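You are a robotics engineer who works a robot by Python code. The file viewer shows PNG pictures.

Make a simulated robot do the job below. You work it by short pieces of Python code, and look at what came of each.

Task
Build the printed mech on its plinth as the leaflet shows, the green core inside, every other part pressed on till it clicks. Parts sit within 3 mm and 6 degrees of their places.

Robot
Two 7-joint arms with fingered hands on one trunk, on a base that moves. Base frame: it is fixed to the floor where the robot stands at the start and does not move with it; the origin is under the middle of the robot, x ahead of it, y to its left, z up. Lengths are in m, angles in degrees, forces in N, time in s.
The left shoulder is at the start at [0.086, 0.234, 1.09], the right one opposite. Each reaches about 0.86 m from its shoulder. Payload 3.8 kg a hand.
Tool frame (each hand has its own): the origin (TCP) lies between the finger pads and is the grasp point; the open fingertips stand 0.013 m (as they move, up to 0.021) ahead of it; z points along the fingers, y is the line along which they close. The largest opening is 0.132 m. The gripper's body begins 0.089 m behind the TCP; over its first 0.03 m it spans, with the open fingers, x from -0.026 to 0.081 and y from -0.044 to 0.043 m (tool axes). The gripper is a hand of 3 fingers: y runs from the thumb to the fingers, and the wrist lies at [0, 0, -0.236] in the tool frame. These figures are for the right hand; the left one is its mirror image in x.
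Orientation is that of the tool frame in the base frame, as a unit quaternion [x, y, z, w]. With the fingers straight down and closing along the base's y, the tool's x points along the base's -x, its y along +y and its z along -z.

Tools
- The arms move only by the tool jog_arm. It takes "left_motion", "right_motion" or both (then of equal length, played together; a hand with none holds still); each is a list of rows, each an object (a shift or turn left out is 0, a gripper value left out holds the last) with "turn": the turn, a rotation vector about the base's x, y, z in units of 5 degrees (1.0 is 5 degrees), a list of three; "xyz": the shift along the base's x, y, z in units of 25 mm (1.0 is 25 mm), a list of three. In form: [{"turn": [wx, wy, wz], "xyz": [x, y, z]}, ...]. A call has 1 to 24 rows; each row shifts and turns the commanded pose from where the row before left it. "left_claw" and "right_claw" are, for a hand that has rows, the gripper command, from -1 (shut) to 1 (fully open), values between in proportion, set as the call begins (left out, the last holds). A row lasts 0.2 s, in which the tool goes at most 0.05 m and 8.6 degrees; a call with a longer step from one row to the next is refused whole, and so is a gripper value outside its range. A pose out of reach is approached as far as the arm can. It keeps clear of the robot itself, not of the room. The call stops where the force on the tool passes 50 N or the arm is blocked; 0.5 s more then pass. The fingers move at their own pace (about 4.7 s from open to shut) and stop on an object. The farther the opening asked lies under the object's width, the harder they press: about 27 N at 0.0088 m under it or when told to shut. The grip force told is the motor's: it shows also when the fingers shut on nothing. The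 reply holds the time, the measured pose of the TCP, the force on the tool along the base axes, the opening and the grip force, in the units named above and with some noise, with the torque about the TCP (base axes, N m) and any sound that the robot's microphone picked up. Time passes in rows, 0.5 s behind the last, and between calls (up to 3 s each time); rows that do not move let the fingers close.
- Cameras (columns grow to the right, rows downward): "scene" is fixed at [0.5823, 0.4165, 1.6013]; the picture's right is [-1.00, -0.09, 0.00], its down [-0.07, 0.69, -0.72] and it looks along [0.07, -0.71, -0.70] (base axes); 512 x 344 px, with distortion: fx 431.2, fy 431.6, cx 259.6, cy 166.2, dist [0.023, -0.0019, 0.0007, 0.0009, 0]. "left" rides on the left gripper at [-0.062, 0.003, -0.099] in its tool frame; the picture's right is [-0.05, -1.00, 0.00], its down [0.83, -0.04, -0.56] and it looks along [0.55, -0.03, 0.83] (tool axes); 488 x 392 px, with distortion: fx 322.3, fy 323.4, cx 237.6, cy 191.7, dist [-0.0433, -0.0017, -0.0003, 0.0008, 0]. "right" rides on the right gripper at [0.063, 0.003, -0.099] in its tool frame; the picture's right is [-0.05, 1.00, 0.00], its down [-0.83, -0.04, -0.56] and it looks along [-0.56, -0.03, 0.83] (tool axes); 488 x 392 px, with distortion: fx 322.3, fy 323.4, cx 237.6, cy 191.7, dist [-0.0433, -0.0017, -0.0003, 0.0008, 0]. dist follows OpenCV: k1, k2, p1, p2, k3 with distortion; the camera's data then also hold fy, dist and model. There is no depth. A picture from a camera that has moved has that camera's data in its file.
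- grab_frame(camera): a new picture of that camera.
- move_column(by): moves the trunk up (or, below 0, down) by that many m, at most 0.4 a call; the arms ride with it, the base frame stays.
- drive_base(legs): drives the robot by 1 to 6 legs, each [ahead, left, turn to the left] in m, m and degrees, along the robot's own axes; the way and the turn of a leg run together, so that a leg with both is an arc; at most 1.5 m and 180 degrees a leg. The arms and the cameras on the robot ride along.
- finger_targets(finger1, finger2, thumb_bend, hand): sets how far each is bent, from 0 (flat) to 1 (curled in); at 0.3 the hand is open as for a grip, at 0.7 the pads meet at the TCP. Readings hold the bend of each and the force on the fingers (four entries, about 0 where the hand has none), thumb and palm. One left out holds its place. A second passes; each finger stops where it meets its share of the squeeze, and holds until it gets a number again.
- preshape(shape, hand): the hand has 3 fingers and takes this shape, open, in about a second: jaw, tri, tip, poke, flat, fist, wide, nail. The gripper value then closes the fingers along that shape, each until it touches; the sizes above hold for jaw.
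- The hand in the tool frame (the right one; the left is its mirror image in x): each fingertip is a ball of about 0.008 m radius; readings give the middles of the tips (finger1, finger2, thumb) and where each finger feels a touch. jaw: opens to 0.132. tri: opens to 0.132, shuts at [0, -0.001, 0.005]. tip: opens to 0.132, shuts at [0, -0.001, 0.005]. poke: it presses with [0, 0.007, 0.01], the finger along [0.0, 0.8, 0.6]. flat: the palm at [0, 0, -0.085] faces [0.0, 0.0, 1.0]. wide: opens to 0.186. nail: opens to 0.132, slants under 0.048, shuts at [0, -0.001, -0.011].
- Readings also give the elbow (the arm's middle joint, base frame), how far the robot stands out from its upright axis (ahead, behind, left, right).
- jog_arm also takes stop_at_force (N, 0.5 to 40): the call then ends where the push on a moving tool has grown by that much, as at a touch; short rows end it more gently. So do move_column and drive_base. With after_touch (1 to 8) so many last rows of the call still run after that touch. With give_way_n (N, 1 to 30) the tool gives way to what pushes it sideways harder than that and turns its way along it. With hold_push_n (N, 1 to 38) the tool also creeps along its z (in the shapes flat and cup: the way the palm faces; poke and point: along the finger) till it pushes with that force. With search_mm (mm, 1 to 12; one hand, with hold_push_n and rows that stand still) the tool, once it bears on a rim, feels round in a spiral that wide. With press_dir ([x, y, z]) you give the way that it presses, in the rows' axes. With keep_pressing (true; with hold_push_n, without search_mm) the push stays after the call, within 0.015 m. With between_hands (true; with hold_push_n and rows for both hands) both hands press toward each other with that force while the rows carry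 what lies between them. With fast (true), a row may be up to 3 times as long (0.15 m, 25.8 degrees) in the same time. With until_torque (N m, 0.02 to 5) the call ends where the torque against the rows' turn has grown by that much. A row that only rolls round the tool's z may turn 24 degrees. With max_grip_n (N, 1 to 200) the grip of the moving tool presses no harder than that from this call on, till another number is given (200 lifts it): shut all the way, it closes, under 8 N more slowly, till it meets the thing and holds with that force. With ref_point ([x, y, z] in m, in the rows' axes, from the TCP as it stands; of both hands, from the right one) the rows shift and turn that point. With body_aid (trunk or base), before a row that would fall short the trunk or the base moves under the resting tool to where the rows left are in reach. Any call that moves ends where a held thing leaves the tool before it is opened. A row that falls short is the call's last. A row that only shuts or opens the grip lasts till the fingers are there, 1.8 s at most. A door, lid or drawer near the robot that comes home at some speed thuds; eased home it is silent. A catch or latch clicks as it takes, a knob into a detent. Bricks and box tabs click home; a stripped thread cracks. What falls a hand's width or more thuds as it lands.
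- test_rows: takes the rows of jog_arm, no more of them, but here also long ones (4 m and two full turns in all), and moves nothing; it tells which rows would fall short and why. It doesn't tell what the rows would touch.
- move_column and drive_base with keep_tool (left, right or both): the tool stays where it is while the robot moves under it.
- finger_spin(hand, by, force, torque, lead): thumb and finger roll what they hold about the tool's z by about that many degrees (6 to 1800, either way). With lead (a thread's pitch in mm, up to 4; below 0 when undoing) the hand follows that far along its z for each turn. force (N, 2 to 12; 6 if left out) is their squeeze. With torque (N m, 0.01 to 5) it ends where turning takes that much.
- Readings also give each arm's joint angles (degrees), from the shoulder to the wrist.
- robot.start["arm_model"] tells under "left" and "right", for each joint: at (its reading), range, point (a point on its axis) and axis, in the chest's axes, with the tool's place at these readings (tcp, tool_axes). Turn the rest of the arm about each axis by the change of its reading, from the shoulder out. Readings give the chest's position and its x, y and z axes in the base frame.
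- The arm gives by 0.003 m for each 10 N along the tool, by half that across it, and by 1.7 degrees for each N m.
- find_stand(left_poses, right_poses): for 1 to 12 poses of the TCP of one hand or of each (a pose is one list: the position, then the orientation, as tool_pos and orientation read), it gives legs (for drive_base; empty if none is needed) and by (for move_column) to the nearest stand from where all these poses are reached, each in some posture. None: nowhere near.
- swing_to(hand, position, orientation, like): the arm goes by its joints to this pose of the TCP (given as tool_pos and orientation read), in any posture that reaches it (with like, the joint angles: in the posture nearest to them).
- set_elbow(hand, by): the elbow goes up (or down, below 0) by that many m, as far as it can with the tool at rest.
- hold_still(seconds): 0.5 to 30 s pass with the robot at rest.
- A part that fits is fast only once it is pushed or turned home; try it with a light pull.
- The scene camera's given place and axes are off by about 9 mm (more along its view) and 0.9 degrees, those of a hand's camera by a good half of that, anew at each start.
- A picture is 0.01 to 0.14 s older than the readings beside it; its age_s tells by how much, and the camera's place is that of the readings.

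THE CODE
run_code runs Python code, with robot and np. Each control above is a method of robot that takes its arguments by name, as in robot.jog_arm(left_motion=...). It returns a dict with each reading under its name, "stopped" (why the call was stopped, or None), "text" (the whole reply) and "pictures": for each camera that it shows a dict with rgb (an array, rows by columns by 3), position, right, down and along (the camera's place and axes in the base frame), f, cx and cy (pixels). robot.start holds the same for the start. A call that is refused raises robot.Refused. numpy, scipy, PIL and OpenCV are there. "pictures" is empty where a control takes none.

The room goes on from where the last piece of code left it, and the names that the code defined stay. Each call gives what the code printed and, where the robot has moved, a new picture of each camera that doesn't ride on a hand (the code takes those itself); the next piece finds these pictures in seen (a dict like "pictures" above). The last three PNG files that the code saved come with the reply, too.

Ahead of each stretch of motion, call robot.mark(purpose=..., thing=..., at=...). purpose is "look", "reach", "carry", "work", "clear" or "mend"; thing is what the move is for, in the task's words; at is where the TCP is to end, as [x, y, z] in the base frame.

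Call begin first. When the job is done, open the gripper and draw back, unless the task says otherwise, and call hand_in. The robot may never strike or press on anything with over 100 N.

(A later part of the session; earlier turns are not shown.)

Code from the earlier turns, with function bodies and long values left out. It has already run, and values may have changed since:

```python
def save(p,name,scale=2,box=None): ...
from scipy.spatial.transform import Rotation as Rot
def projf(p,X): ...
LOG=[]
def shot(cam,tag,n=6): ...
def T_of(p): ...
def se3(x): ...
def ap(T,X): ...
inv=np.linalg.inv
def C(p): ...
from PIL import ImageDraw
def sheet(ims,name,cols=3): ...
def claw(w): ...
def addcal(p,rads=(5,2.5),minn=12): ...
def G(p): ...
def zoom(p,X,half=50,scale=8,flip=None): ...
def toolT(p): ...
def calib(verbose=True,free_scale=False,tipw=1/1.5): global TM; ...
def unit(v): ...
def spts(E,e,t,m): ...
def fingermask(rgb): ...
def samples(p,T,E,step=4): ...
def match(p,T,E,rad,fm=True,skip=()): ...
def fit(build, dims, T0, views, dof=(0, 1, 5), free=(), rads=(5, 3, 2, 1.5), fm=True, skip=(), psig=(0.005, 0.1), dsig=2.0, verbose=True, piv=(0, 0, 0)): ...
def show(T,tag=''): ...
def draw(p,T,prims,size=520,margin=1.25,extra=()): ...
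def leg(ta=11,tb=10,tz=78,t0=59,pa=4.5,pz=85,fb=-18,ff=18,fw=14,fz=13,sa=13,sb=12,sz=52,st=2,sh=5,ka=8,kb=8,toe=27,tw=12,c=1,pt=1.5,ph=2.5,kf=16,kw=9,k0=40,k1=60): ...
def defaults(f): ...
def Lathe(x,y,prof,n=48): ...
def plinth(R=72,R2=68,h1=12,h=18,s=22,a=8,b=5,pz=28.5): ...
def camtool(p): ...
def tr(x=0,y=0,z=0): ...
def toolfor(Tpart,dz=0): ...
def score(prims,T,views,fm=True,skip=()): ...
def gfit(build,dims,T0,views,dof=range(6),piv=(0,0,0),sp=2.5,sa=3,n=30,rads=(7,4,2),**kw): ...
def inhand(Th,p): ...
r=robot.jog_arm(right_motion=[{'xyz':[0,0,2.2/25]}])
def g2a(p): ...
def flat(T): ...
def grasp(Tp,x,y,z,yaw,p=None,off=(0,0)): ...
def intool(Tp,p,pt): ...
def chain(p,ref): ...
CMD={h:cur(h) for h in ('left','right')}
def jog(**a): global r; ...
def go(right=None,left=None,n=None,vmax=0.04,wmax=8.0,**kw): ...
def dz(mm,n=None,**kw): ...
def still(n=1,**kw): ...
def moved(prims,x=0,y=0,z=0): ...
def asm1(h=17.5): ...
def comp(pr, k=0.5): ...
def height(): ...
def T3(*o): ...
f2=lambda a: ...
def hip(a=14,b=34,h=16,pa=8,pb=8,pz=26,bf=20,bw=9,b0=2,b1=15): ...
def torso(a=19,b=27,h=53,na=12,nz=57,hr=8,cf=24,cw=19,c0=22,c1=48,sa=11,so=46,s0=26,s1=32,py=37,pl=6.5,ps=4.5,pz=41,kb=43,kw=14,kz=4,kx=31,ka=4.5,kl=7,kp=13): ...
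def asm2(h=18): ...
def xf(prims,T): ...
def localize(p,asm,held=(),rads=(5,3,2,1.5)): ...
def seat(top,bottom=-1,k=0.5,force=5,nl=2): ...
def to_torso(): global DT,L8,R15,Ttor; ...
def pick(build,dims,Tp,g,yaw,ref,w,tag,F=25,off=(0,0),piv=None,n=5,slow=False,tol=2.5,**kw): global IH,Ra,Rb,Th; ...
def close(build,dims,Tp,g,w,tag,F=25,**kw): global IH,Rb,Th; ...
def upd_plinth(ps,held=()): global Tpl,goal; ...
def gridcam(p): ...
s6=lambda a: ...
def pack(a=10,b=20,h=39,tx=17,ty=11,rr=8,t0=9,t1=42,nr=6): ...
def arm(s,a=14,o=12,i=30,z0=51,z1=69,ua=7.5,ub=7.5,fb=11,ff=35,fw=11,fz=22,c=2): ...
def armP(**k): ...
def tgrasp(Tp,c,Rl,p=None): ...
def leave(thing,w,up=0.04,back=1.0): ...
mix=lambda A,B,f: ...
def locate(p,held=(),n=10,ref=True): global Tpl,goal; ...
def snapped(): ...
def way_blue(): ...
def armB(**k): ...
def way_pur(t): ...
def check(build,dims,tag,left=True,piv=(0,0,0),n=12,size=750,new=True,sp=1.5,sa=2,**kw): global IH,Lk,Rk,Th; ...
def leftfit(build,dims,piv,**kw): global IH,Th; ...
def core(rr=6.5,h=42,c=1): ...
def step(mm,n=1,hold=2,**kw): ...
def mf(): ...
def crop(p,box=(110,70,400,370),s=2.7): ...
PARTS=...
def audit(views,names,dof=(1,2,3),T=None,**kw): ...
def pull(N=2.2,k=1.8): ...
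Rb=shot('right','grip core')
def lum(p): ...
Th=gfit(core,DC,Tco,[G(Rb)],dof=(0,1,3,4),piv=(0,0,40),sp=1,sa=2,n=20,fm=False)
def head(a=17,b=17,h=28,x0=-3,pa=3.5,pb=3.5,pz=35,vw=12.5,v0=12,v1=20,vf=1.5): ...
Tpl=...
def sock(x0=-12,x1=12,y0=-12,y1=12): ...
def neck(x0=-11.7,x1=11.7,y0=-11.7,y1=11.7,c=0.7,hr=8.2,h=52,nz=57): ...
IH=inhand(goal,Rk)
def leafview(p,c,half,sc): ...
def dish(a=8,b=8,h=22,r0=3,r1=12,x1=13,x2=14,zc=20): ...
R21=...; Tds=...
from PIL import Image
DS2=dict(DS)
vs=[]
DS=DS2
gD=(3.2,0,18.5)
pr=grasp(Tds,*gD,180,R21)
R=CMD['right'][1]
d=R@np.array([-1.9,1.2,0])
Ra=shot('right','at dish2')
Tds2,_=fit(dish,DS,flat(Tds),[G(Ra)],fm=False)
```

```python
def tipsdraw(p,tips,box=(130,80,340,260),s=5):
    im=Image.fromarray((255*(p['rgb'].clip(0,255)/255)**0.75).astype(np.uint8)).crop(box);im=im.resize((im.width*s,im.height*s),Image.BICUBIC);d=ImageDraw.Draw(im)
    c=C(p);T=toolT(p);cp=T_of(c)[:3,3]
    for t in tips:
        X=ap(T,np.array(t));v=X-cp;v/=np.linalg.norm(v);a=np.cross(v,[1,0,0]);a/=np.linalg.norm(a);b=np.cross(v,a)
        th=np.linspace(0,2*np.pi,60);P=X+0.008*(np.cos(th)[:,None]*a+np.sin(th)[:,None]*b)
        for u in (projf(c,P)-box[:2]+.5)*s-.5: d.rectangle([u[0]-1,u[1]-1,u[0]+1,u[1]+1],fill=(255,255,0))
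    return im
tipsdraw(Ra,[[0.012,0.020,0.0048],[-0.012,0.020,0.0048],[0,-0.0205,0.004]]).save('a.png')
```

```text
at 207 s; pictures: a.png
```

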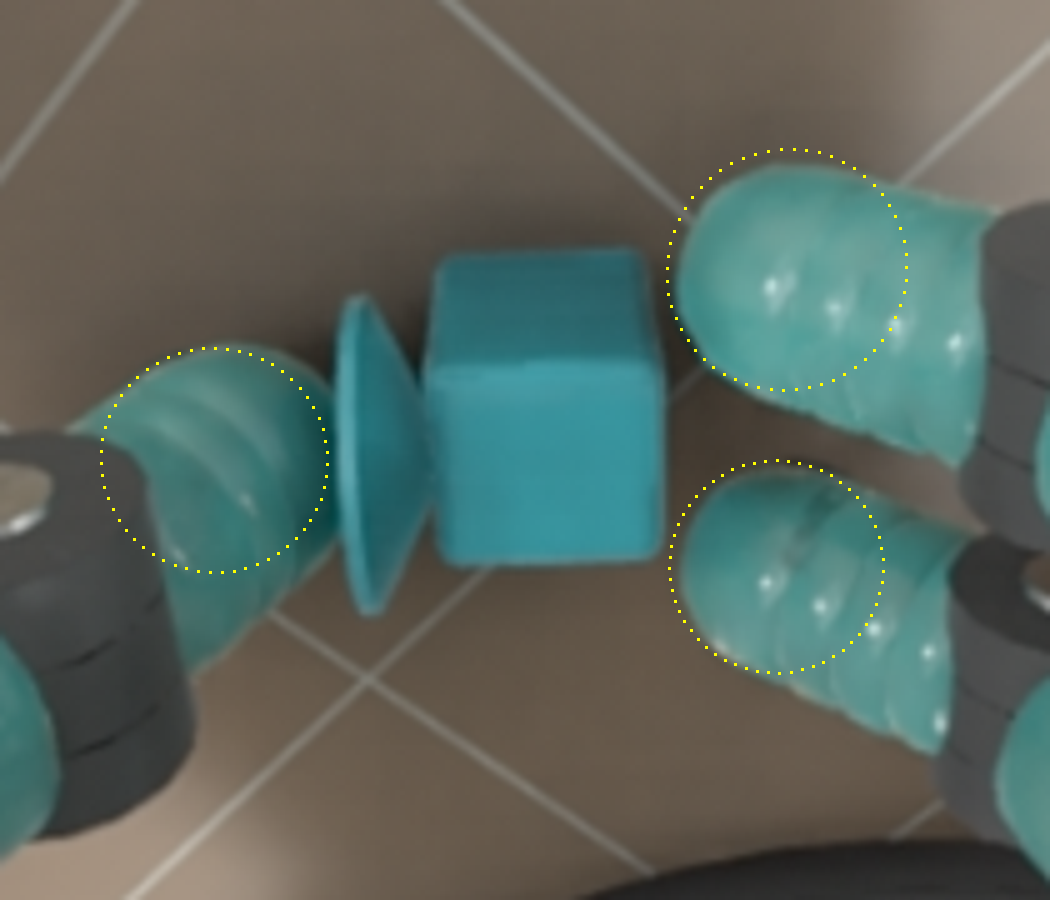

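```python
R=CMD['right'][1];d=R@np.array([0.9,-0.3,0])
jog(right_motion=[{'xyz':(d/25).tolist()}]+[{'xyz':[0,0,0]}],right_claw=claw(0.022),max_grip_n=12)
Ra=shot('right','at dish3');addcal(Ra);calib(False)
Tds2,_=fit(dish,DS,flat(Tds2),[G(Ra)],fm=False);print('in tool',intool(Tds2,Ra,gD),intool(Tds2,Ra,(-8,0,14)),intool(Tds2,Ra,(13,0,14)))
print(r['right_fingertips'])
tipsdraw(Ra,r['right_fingertips']).save('a.png')
```

```text
right t 207.6 pos [ 0.8516 -0.1742  0.8579] yaw 204.75 z [ 0.0011  0.0017 -1.    ] F [0.2, 0.1, -0.2] T [0.03, -0.03, 0.04] open 0.0218 grip 0.1 [0.1, 0.0, 0.0, 0.0, 0.0, 0.1] q [113.6, 67.9, -87.4, 86.7, -79.6, 80.6, 20.1] elbow [0.6212, -0.3606, 1.1376]
   >> right joints allow a turn about the tool's z of: [150.0, -190.0]
   meas-cmd mm [ 2.3 -0.1  1.2] [ 0.12 -0.01  0.27]
at dish3 14 0.059 [-1.   0.2 -0.9] [ 0.03 -0.24 -0.12]
mat [  0.6715  -0.2564   0.8394 -20.6499  -0.    ] [0.0001 0.0001 0.0004 0.0278 0.    ] cost 108.9
scene [  5.2 -13.6   8.7] [-0.39  0.1  -0.03] [1.  1.1 0.7]
right [1.3 3.3 5.9] [-0.03  0.4   0.19] [0.1 0.2 0.4]
left [-0.   2.9 -3.5] [-0.01 -0.    0.29] [0.4 0.5 0.3]
n [84] med 0.23 sd [np.float64(0.05), np.float64(0.08), np.float64(0.57)] {}
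 pos [ 0.8477 -0.1735  0.8394] yaw,pitch,roll [24.66  0.    0.  ]
in tool [-0.09  0.79  0.11] [-0.12 11.99  4.6 ] [-0.05 -9.01  4.61]
[[0.0122, 0.0189, 0.005], [-0.0116, 0.0192, 0.0046], [-0.0005, -0.0201, 0.0042]]
at 208 s; pictures: scene, a.png
```

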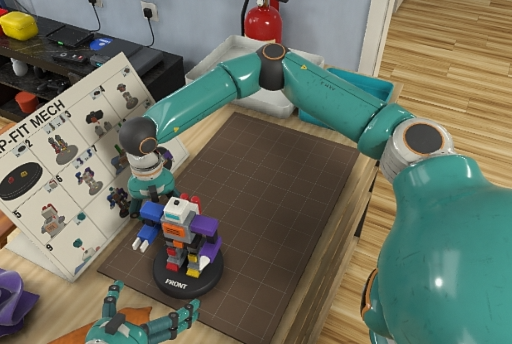

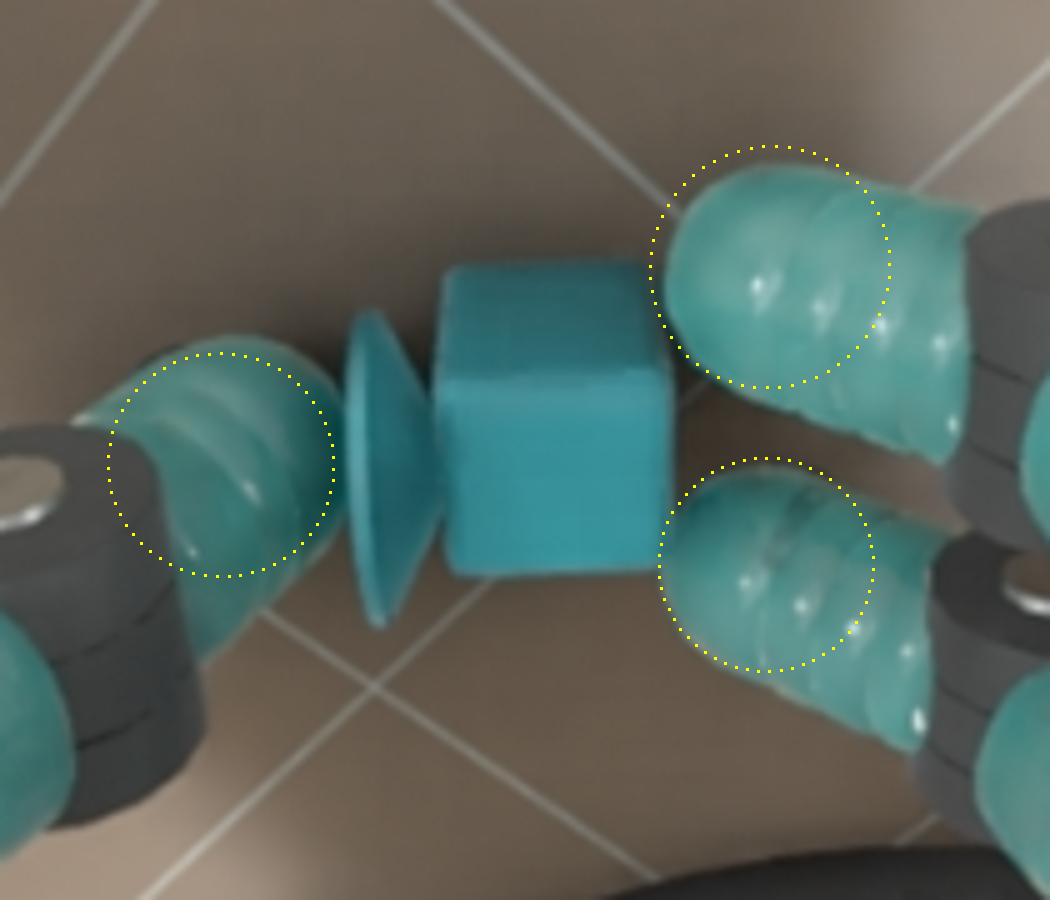

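```python
ok=close(dish,DS,Tds2,gD,0.013,'dish',F=12,fm=False);print(ok);print(r['text'])
save(Rb,'a.png',4,(130,80,340,260))
```

```text
right t 208.4 pos [ 0.8516 -0.1742  0.858 ] yaw 204.75 z [ 0.0011  0.0017 -1.    ] F [0.1, -0.1, 1.3] T [0.02, 0.01, 0.02] open 0.0198 grip 11.6 [3.5, 4.0, 0.0, 0.0, 7.5, 0.0] q [113.6, 67.9, -87.4, 86.7, -79.6, 80.6, 20.1] elbow [0.6218, -0.3596, 1.1363]
   >> left_mean force: [0.05, -0.21, -0.21]
   >> right_mean force: [0.17, 0.09, -0.01]
   >> right_touch: [[0.0074, 0.0117, 0.0042], [-0.0088, 0.012, 0.0046], [0.0005, -0.009, 0.0028]]
   >> right joints allow a turn about the tool's z of: [150.0, -190.0]
   meas-cmd mm [ 2.3 -0.1  1.2] [ 0.11 -0.02  0.27]
[[0.012, 0.017, 0.0056], [-0.0118, 0.0167, 0.0038], [-0.0001, -0.0161, 0.0033]]
scores [56, 56, 56, 55, 55, 55, 54, 46, 46, 46, 46, 46]
n [94] med 0.23 sd [np.float64(0.06), np.float64(0.38), np.float64(0.52), np.float64(0.84), np.float64(0.36), np.float64(0.51)] {}
 pos [ 0.8483 -0.1736  0.8411] yaw,pitch,roll [22.36 -4.09  0.48]
moved by grip pos [ 0.0005 -0.0003  0.0017] yaw,pitch,roll [-2.3  -4.09  0.48]
True
clock: 208.4
left_tool_pos: [0.7943, 0.0418, 0.9107]
left_orientation: [-0.531, 0.668, -0.325, -0.407]
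left_wrist_force: [1.3, -0.1, 0.5]
left_mean force: [0.05, -0.21, -0.21]
left_torque: [0.01, 0.01, -0.02]
left_opening: 0.132
left_finger_force: 0.1
left_shape: jaw
left_bend: [0.3, 0.3, 0.3]
left_finger forces: [0.1, 0.0, 0.0, 0.1, 0.1, 0.0]
left_fingertips: [[-0.0118, 0.0738, 0.0044], [0.0124, 0.0738, 0.0055], [-0.0004, -0.0749, 0.0038]]
left_joint angles: [96.7, 52.4, -68.5, 81.6, -36.5, 57.3, 13.7]
left_elbow: [0.6231, 0.4464, 1.0438]
right_tool_pos: [0.8516, -0.1742, 0.858]
right_orientation: [0.842, -0.539, 0.0, -0.001]
right_wrist_force: [0.1, -0.1, 1.3]
right_mean force: [0.17, 0.09, -0.01]
right_torque: [0.02, 0.01, 0.02]
right_opening: 0.0198
right_finger_force: 11.6
right_shape: jaw
right_bend: [0.65, 0.65, 0.65]
right_finger forces: [3.5, 4.0, 0.0, 0.0, 7.5, 0.0]
right_fingertips: [[0.012, 0.017, 0.0056], [-0.0118, 0.0167, 0.0038], [-0.0001, -0.0161, 0.0033]]
right_touch: [[0.0074, 0.0117, 0.0042], [-0.0088, 0.012, 0.0046], [0.0005, -0.009, 0.0028]]
right_joint angles: [113.6, 67.9, -87.4, 86.7, -79.6, 80.6, 20.1]
right_elbow: [0.6218, -0.3596, 1.1363]
right joints allow a turn about the tool's z of: [150.0, -190.0]
trunk travel left (down, up): [-0.382, 0.1]
robot x, y, heading: [0.2613, 0.0491, 2.2]
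stands out: [0.639, 0.28, 0.447, 0.503]
chest position: [0.3035, 0.0558, 1.0811]
chest axes: [[0.8972, 0.0348, -0.4403], [-0.0388, 0.9992, 0.0], [0.4399, 0.0171, 0.8979]]
stops so far: 1
at 208 s; pictures: scene, g.png, a.png
```

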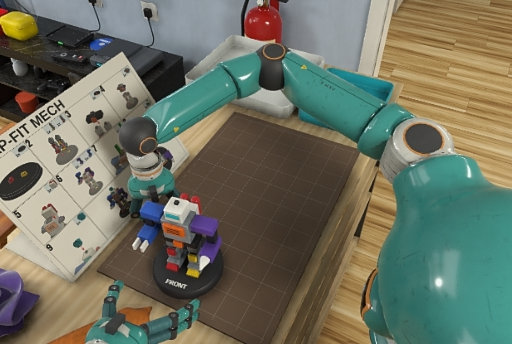

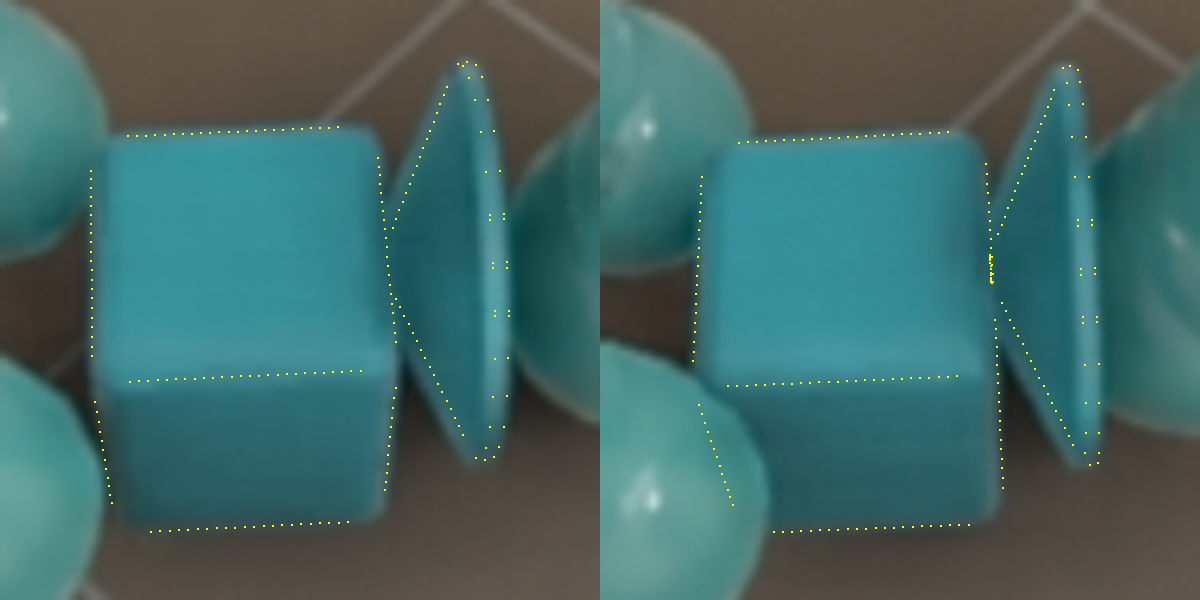

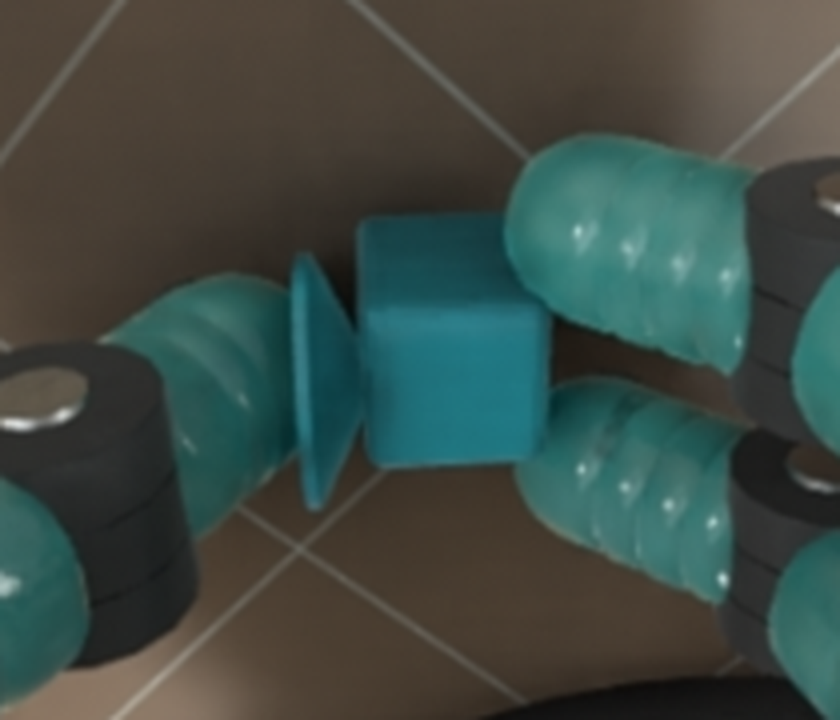

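```python
goal=Tpl@tr(-3,0,193.8)
p0,R0=CMD['right'];pe,Re=toolfor(goal,13);print(pe,Re[:,2])
Rm=lambda f:Rot.from_rotvec(f*Rot.from_matrix(Re@R0.T).as_rotvec()).as_matrix()@R0
way=[(p0+[0,0,0.05],R0),(np.r_[p0[:2],1.02],Rm(0.35)),(np.r_[p0[:2]+0.2*(pe-p0)[:2],1.068],Rm(0.6)),(np.r_[p0[:2]+0.6*(pe-p0)[:2],1.082],Rm(0.85)),(pe+[0,0,0.010],Re),(pe,Re)]
if go(right=way,n=15,test=True):
    robot.mark(purpose='carry',thing='teal dish',at=toolfor(goal,0)[0].tolist())
    go(right=way,n=15)
    print(r.get('right_touch'))
    Rk=shot('right','dish over peg',6);Lk=shot('left','dish over peg',6)
    save(Rk,'a.png');save(Lk,'b.png')
```

```text
[ 0.768  -0.0687  1.0643] [-0.0083 -0.0706 -0.9975]
15 every row is in reach
right fingertips at the last pose, as now bent (base frame): [[0.778, -0.088, 1.062], [0.754, -0.085, 1.063], [0.772, -0.054, 1.061]]
right t 211.9 pos [ 0.7683 -0.0691  1.0655] yaw 259.66 z [-0.0079 -0.0655 -0.9978] F [0.2, -0.3, 0.0] T [0.01, 0.03, -0.02] open 0.0181 grip 12.4 [4.1, 6.0, 0.0, 0.0, 10.1, 0.1] q [136.7, 61.1, -80.6, 91.2, -66.1, 103.5, -15.6] elbow [0.6201, -0.3036, 1.2335]
   >> right_touch: [[0.007, 0.0122, 0.0043], [-0.009, 0.0113, 0.0039], [-0.0002, -0.0094, 0.0045]]
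   >> right joints allow a turn about the tool's z of: [200.0, -160.0]
   meas-cmd mm [-0.7  1.7 -0.6] [ 0.18 -0.15 -0.15]
[[0.007, 0.0122, 0.0043], [-0.009, 0.0113, 0.0039], [-0.0002, -0.0094, 0.0045]]
at 212 s; pictures: scene, a.png, b.png
```

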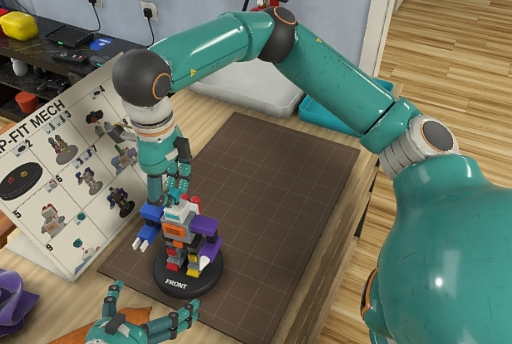

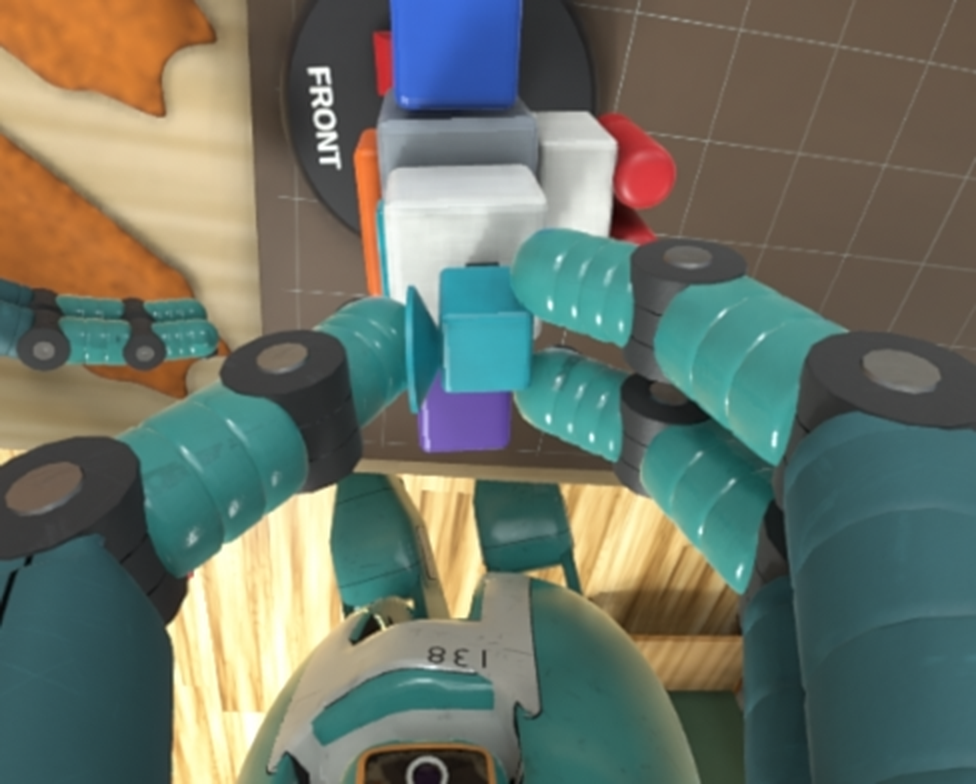

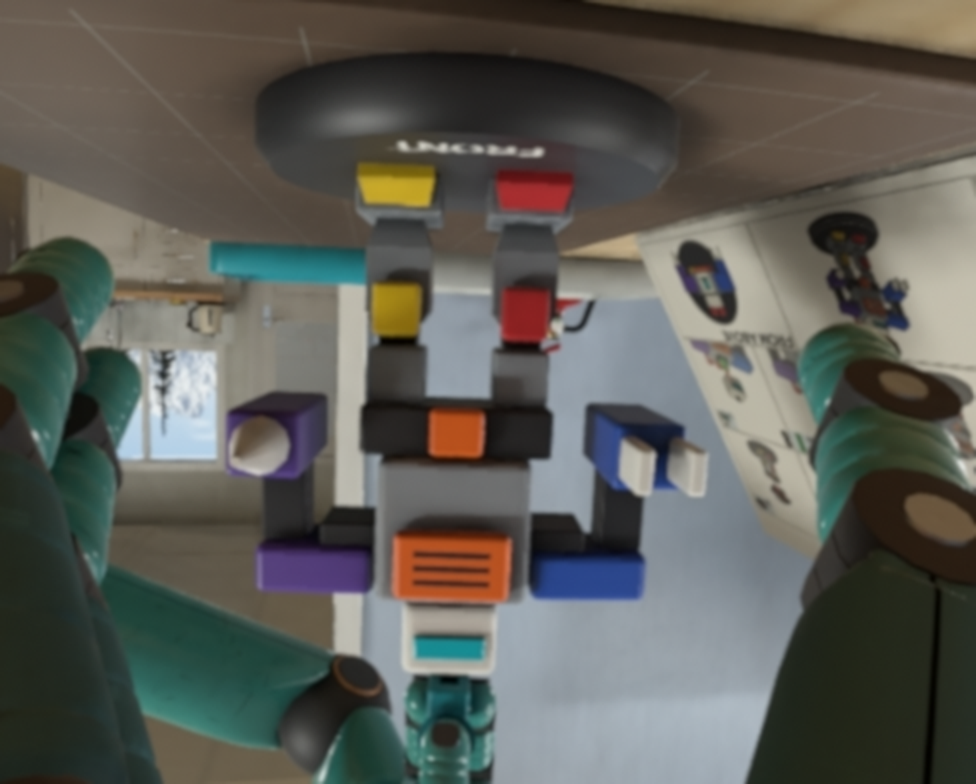

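```python
IH0=IH.copy()
check(dish,DS,'dish over peg',piv=gD,n=16,fm=False,left=False,new=False)
show(inv(IH0)@IH,'IH change')
al=PARTS['head']+xf(dish(**DS),inv(Tpl)@Th)
sheet([draw(G(Rk),Tpl,al,750,1.1),draw(G(Lk),Tpl,al,750,1.1)],'z.png')
audit([G(Rk)],['head'],dof=(0,1,5))
audit([G(Rk),G(Lk)],['head'],dof=(0,1,2,5))
sheet([zoom(G(Rk),goal[:3,3][None]+[0,0,0.012],45,8)[0],zoom(G(Lk),goal[:3,3][None]+[0,0,0.012],36,10)[0].rotate(180)],'a.png')
```

```text
scores [172, 172, 172, 172, 172, 170]
n [311] med 0.3 sd [np.float64(0.05), np.float64(0.07), np.float64(0.09)] {}
 pos [ 0.7677 -0.0711  0.8394] yaw,pitch,roll [77.05  0.    0.  ]
plinth change pos [-0.0004 -0.0002 -0.0006] yaw,pitch,roll [-0.14  0.    0.  ]
 loc left 842 0 0.38 [-0.3 -0.2 -0.7] [0.04 0.04 0.09]
scores [68, 66, 62, 53, 52, 50, 49, 48, 48, 47, 39, 37]
n [100] med 0.16 sd [np.float64(0.05), np.float64(0.41), np.float64(0.64), np.float64(0.79), np.float64(0.65), np.float64(0.52)] {}
 pos [ 0.7684 -0.074   1.0483] yaw,pitch,roll [77.53  2.45  0.79]
right only pos [ 0.0003 -0.0013  0.0152] yaw,pitch,roll [0.48 2.45 0.79]
REL GOAL pos [ 0.0003 -0.0013  0.0152] yaw,pitch,roll [0.48 2.45 0.79]
IH change pos [-0.0017 -0.0025  0.0022] yaw,pitch,roll [0.5  2.66 0.9 ]
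head     [-0.1  0.1  0. ] [-0.3  0.   0. ]
head     [ 0.  -0.3  1.3] [-0.4  0.   0. ]
at 212 s; pictures: z.png, a.png
```

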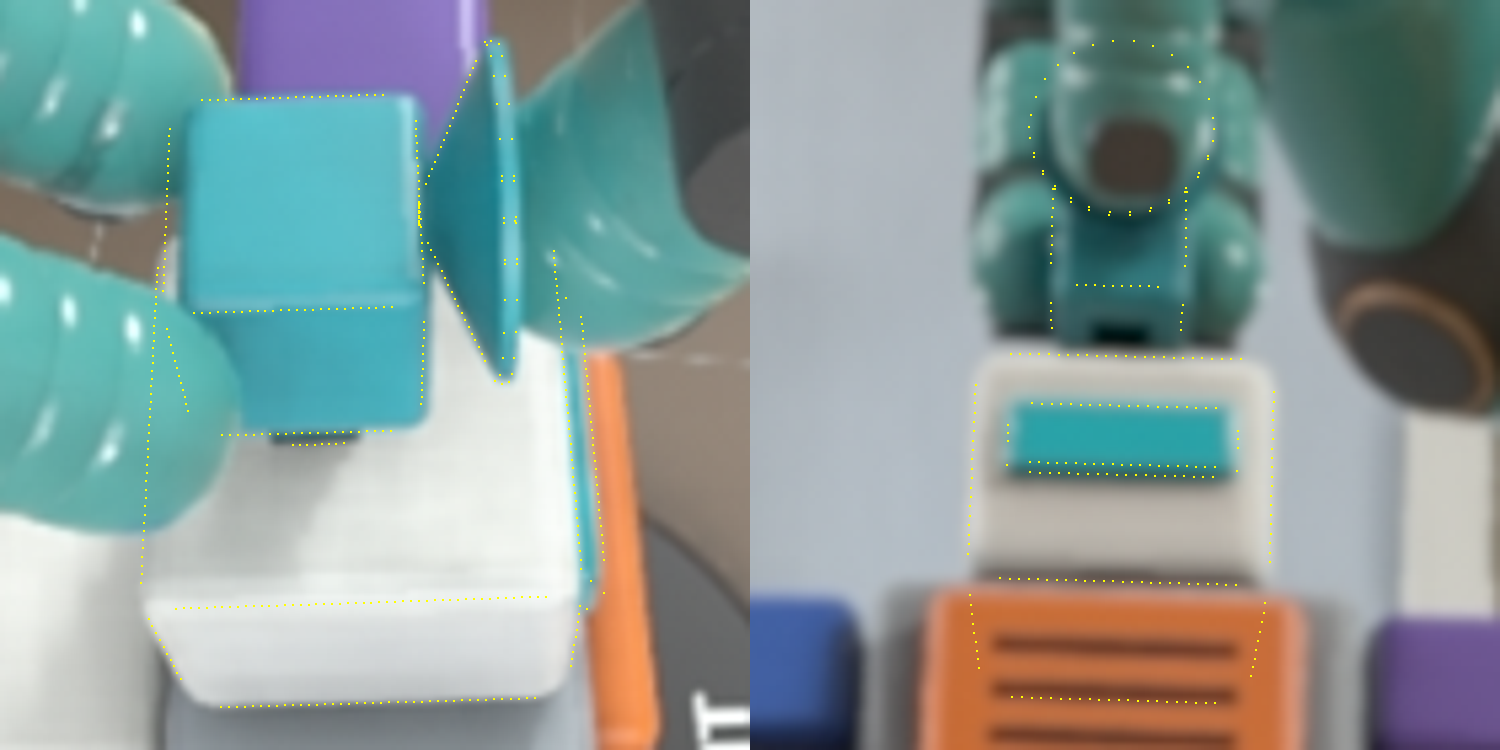

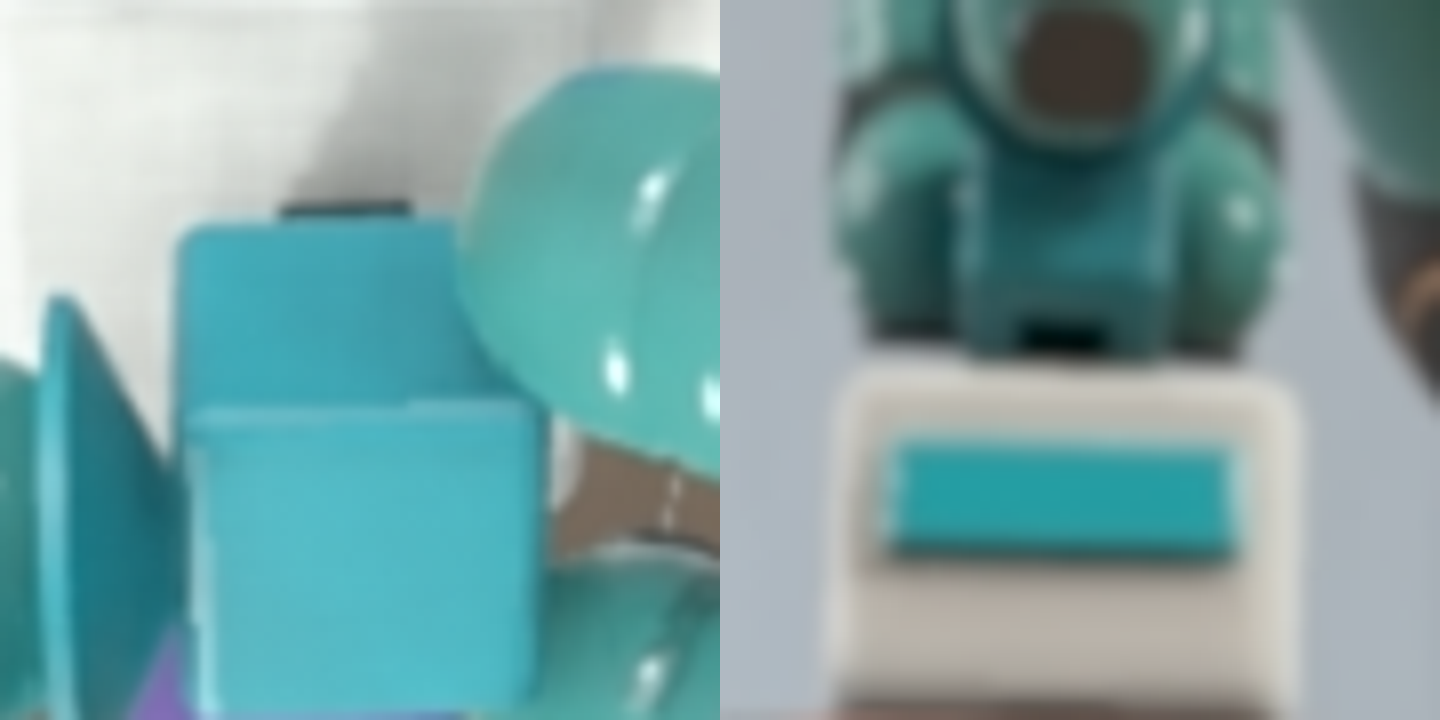

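```python
prims=dish(**DS);T0=toolT(Rk)@IH0
T0g=inv(g2a(Rk))@T0 if False else T0
show(inv(goal)@T0,'from IH0')
occ=xf(PARTS['head'][:1],inv(T0)@Tpl);b=lambda:prims+occ
res=[]
for dzz in (11,12,13,14,15):
  for pit in (0,2,4):
    Ti=goal@tr(0.5,-1.3+(15.2-dzz)*0.6,dzz)@se3(np.r_[0,0,0,0,np.radians(pit),0])
    T,_=fit(b,{},Ti,[G(Rk),G(Lk)],dof=range(6),piv=gD,rads=(2,1.5,1.2),verbose=False,fm=False,skip=[2])
    s=score(b(),T,[G(Rk),G(Lk)],False,[2]);res.append((s,T));print(round(s,1),end=' ');show(inv(goal)@T)
res.sort(key=lambda a:-a[0]);Th=res[0][1]
al=PARTS['head']+xf(prims,inv(Tpl)@Th)
sheet([draw(G(Rk),Tpl,al,800,1.0),draw(G(Lk),Tpl,al,800,1.0)],'z.png')
```

```text
from IH0 pos [0.002  0.0012 0.013 ] yaw,pitch,roll [-0.01 -0.21 -0.11]
83.4  pos [ 0.0008 -0.0003  0.0124] yaw,pitch,roll [-1.76  0.47 -2.87]
65.8  pos [-0.0006 -0.0001  0.0119] yaw,pitch,roll [ 1.48  5.65 -3.36]
64.6  pos [-0.0013 -0.0002  0.0122] yaw,pitch,roll [ 3.3   8.71 -2.79]
82.8  pos [ 0.0009 -0.0003  0.0124] yaw,pitch,roll [-1.79  0.23 -2.8 ]
77.6  pos [-0.0002 -0.0006  0.0137] yaw,pitch,roll [1.28 4.13 0.09]
79.9  pos [ 0.     -0.0005  0.0134] yaw,pitch,roll [ 0.7   3.34 -0.38]
79.1  pos [0.0011 0.     0.0121] yaw,pitch,roll [-0.97 -0.52 -0.7 ]
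77.8  pos [-0.0003 -0.0006  0.0137] yaw,pitch,roll [1.33 4.25 0.09]
82.2  pos [-0.0012 -0.0012  0.015 ] yaw,pitch,roll [3.69 7.82 1.01]
86.3  pos [ 0.0014 -0.0008  0.0139] yaw,pitch,roll [-2.19 -1.38 -0.33]
90.5  pos [ 0.0002 -0.0012  0.0151] yaw,pitch,roll [0.39 2.63 0.75]
82.2  pos [-0.0012 -0.0012  0.015 ] yaw,pitch,roll [3.72 7.86 1.04]
86.3  pos [ 0.0014 -0.0008  0.014 ] yaw,pitch,roll [-2.07 -1.34 -0.2 ]
91.2  pos [ 0.0003 -0.0013  0.0152] yaw,pitch,roll [0.46 2.47 0.72]
91.2  pos [ 0.0003 -0.0013  0.0151] yaw,pitch,roll [0.44 2.45 0.73]
at 212 s; pictures: z.png
```

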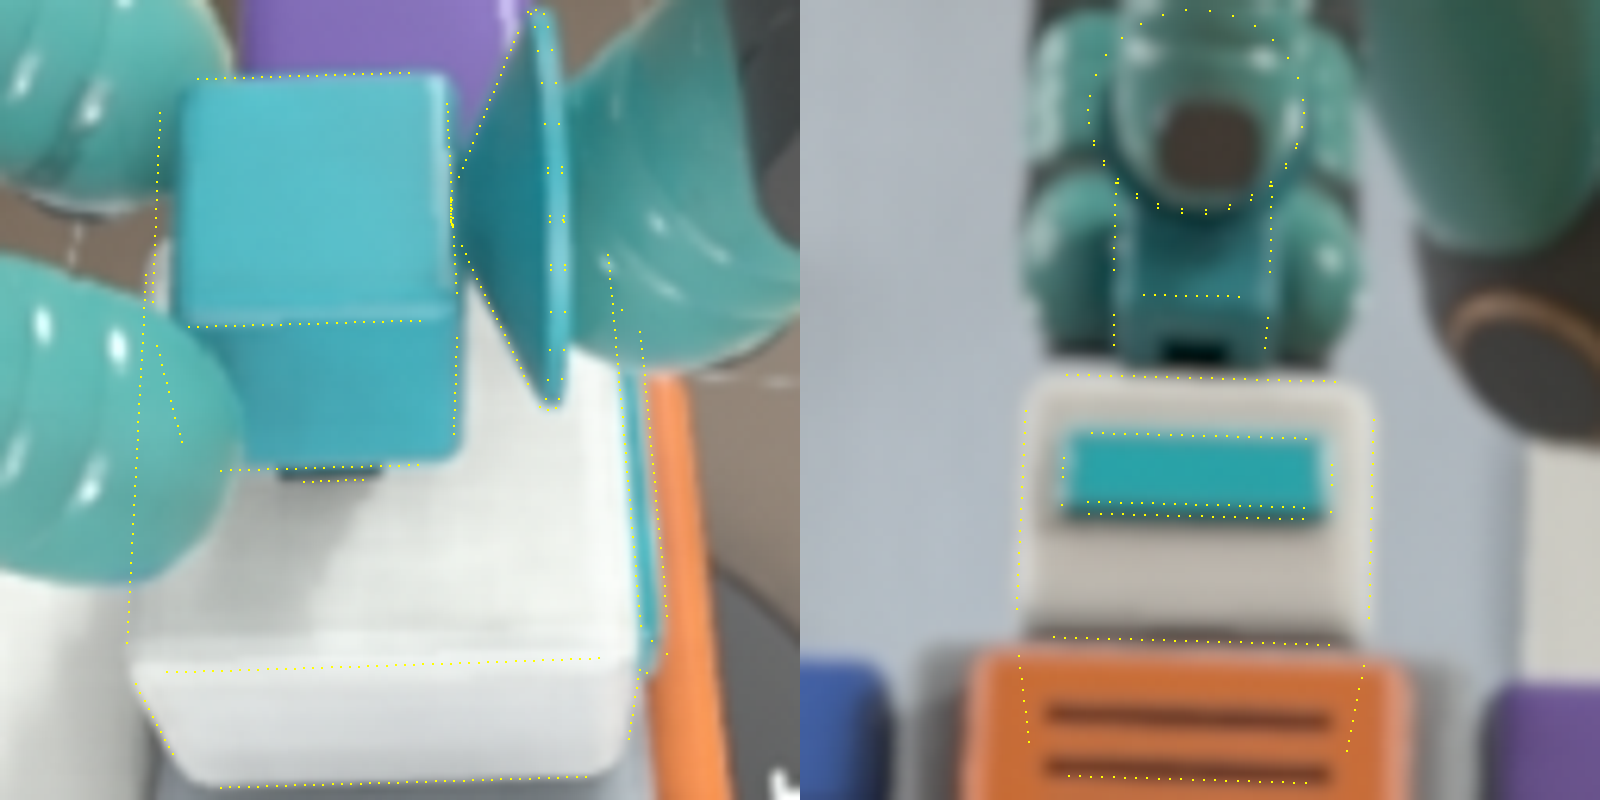

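```python
box=(195,122,279,212);s=9
def cz(p,ch=None):
    a=p['rgb'].clip(0,255)
    if ch=='bg':
        v=(a[...,2]-a[...,1])/(a[...,2]+a[...,1]+1);a=np.repeat(((v+0.06)/0.14).clip(0,1)[...,None]*255,3,2)
    elif ch=='v':
        v=a[...,1]+a[...,2];w=v[box[1]+15:box[3]-20,box[0]+28:box[2]-20];lo,hi=np.percentile(w,[0.5,99.5]);a=np.repeat(((v-lo*0.7)/(hi*1.05-lo*0.7)).clip(0,1)[...,None]*255,3,2)
    return Image.fromarray(a.astype(np.uint8)).crop(box).resize(((box[2]-box[0])*s,(box[3]-box[1])*s),Image.BICUBIC)
sheet([cz(Rb,'v'),cz(Rk,'v')],'a.png');sheet([cz(Rb,'bg'),cz(Rk,'bg')],'b.png');sheet([cz(Ra,'v'),cz(Ra,'bg')],'c.png')
```

```text
at 212 s; pictures: a.png, b.png, c.png
```

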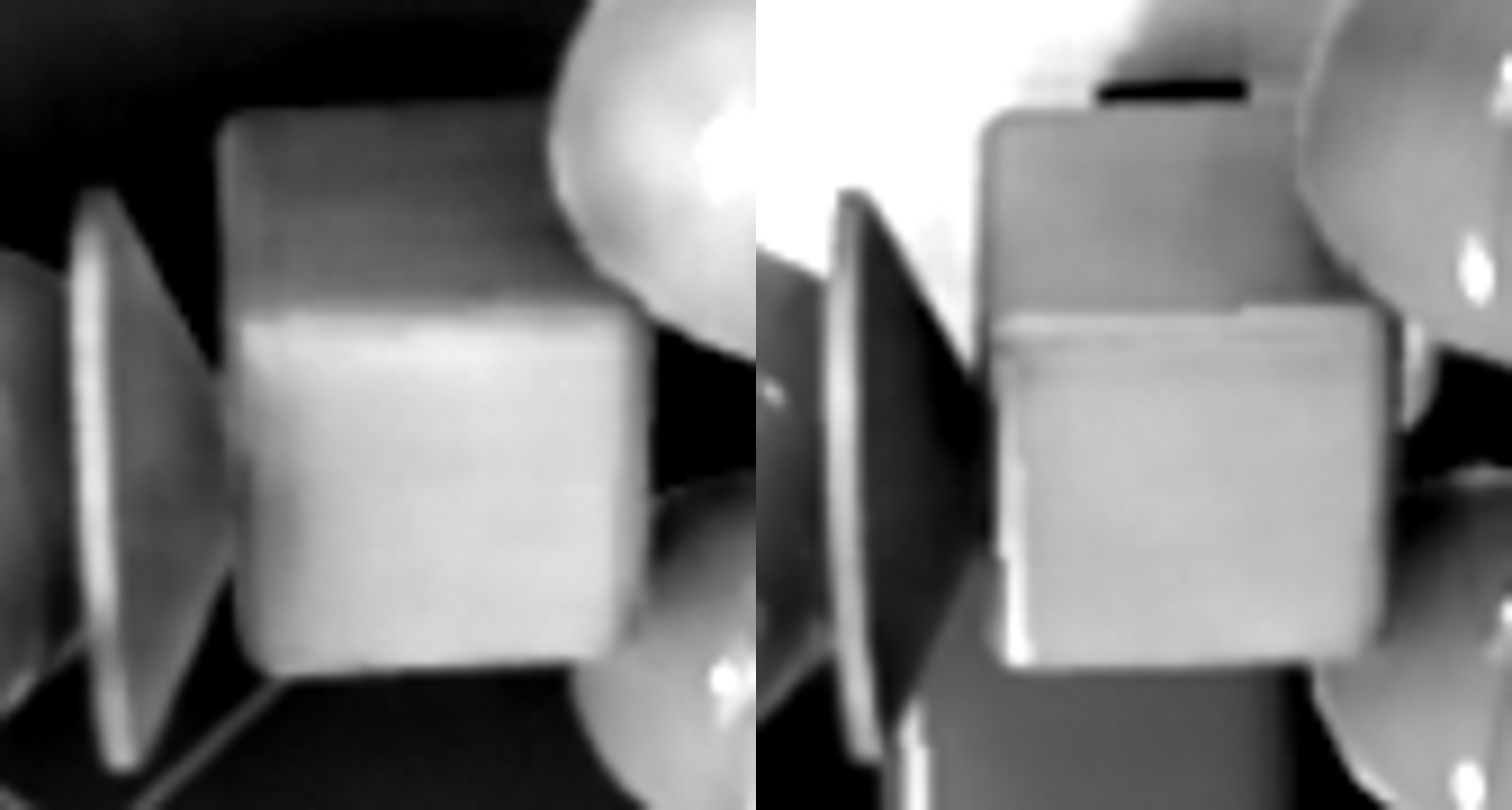

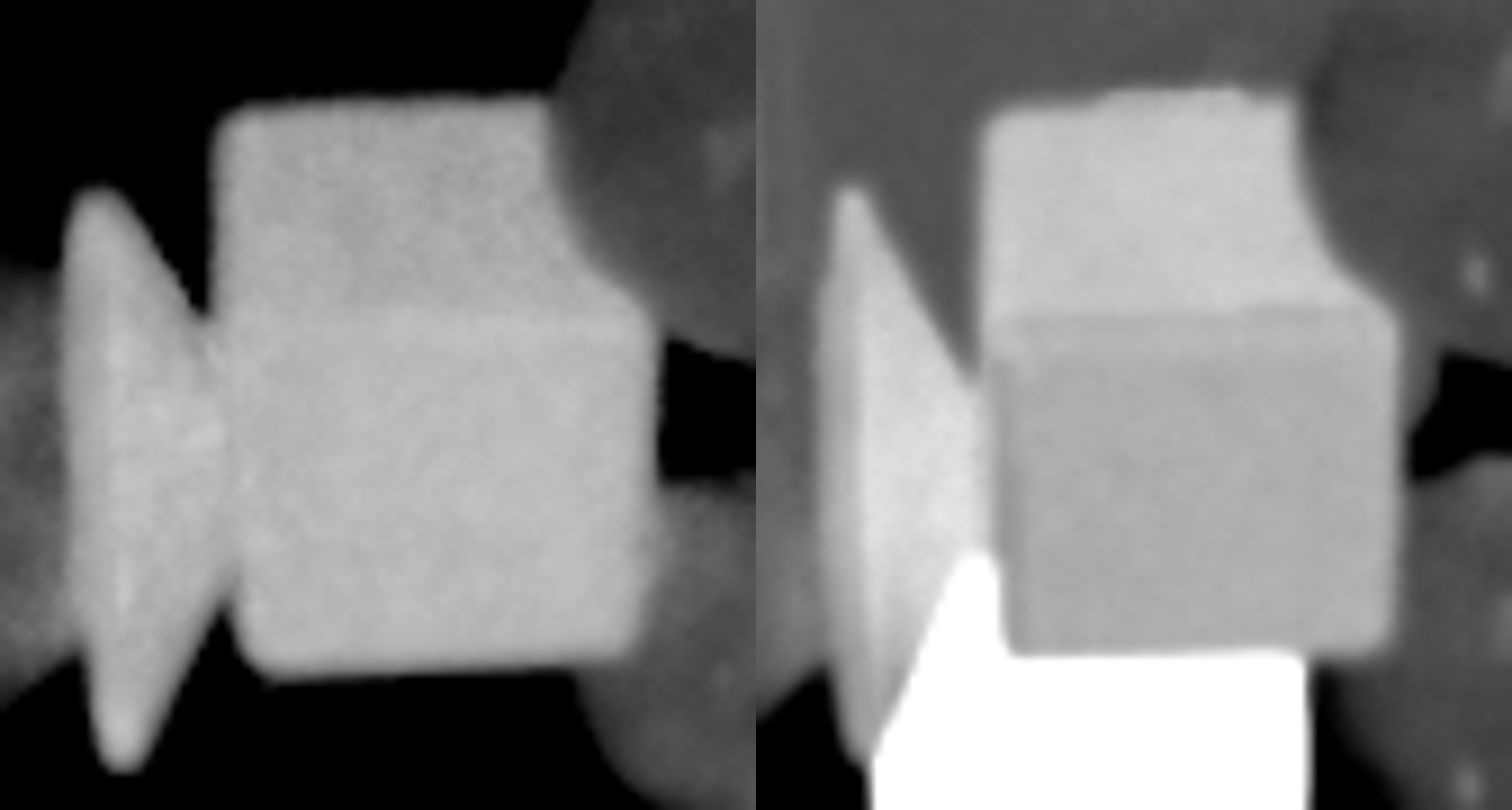

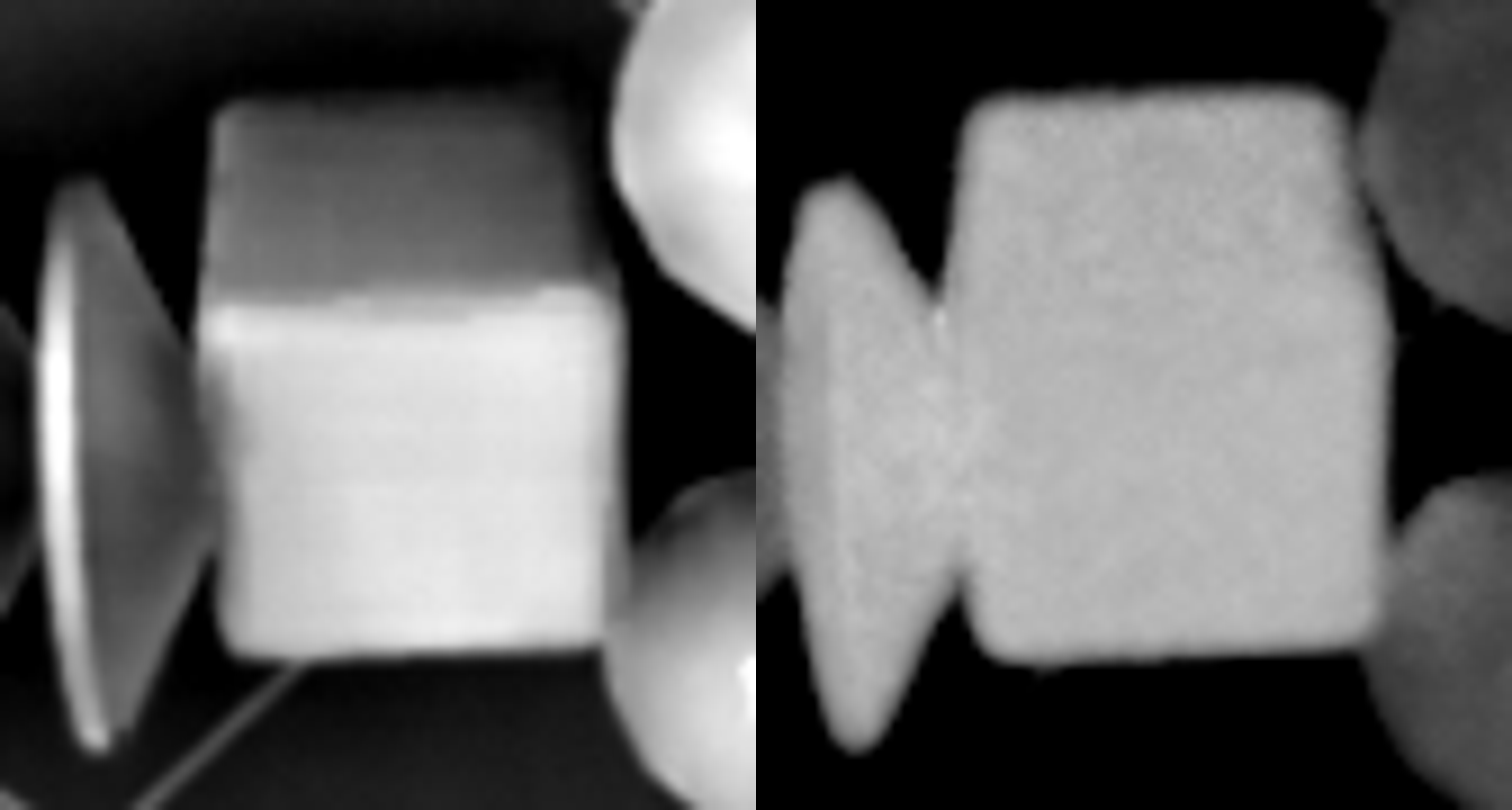

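```python
Th=goal@tr(0.7,-0.6,12.8)@se3(np.r_[0,0,0,np.radians([-0.3,0.5,-0.8])]);IH=inhand(Th,Rk)
robot.mark(purpose='work',thing='teal dish',at=toolfor(goal,0)[0].tolist())
a=comp(toolfor(goal,9),0.9);print('shift in mech frame',(Tpl[:3,:3].T@(a[0]-CMD['right'][0])*1e3).round(2))
seat(9,bottom=-1.5,k=0.9,force=4,nl=2)
print(snapped(),r['stopped'])
Rk=shot('right','dish on',6);Lk=shot('left','dish on',6)
sheet([zoom(C(Rk),goal[:3,3][None]+[0,0,0.006],50,7)[0],zoom(C(Lk),goal[:3,3][None]+[0,0,0.006],35,10)[0].rotate(180)],'a.png')
```

```text
shift in mech frame [-0.73  0.7  -4.34]
right t 213.8 pos [ 0.7671 -0.0699  1.0504] yaw 260.35 z [-0.0069 -0.0576 -0.9983] F [0.7, -0.9, 3.2] T [0.03, -0.02, -0.01] open 0.0181 grip 12.0 [4.6, 6.0, 0.0, 0.0, 10.7, 0.0] q [135.2, 62.0, -80.4, 93.3, -66.7, 101.8, -15.7] elbow [0.6178, -0.3091, 1.2299]
   >> right_touch: [[0.0069, 0.0122, 0.004], [-0.0092, 0.0111, 0.0033], [-0.0006, -0.009, 0.0044]]
   >> right joints allow a turn about the tool's z of: [200.0, -160.0]
   >> heard: snap
   meas-cmd mm [-0.3  1.6  2.1] [ 0.14 -0.35 -0.15]
height 0.6
True None
at 214 s; pictures: scene, a.png
```

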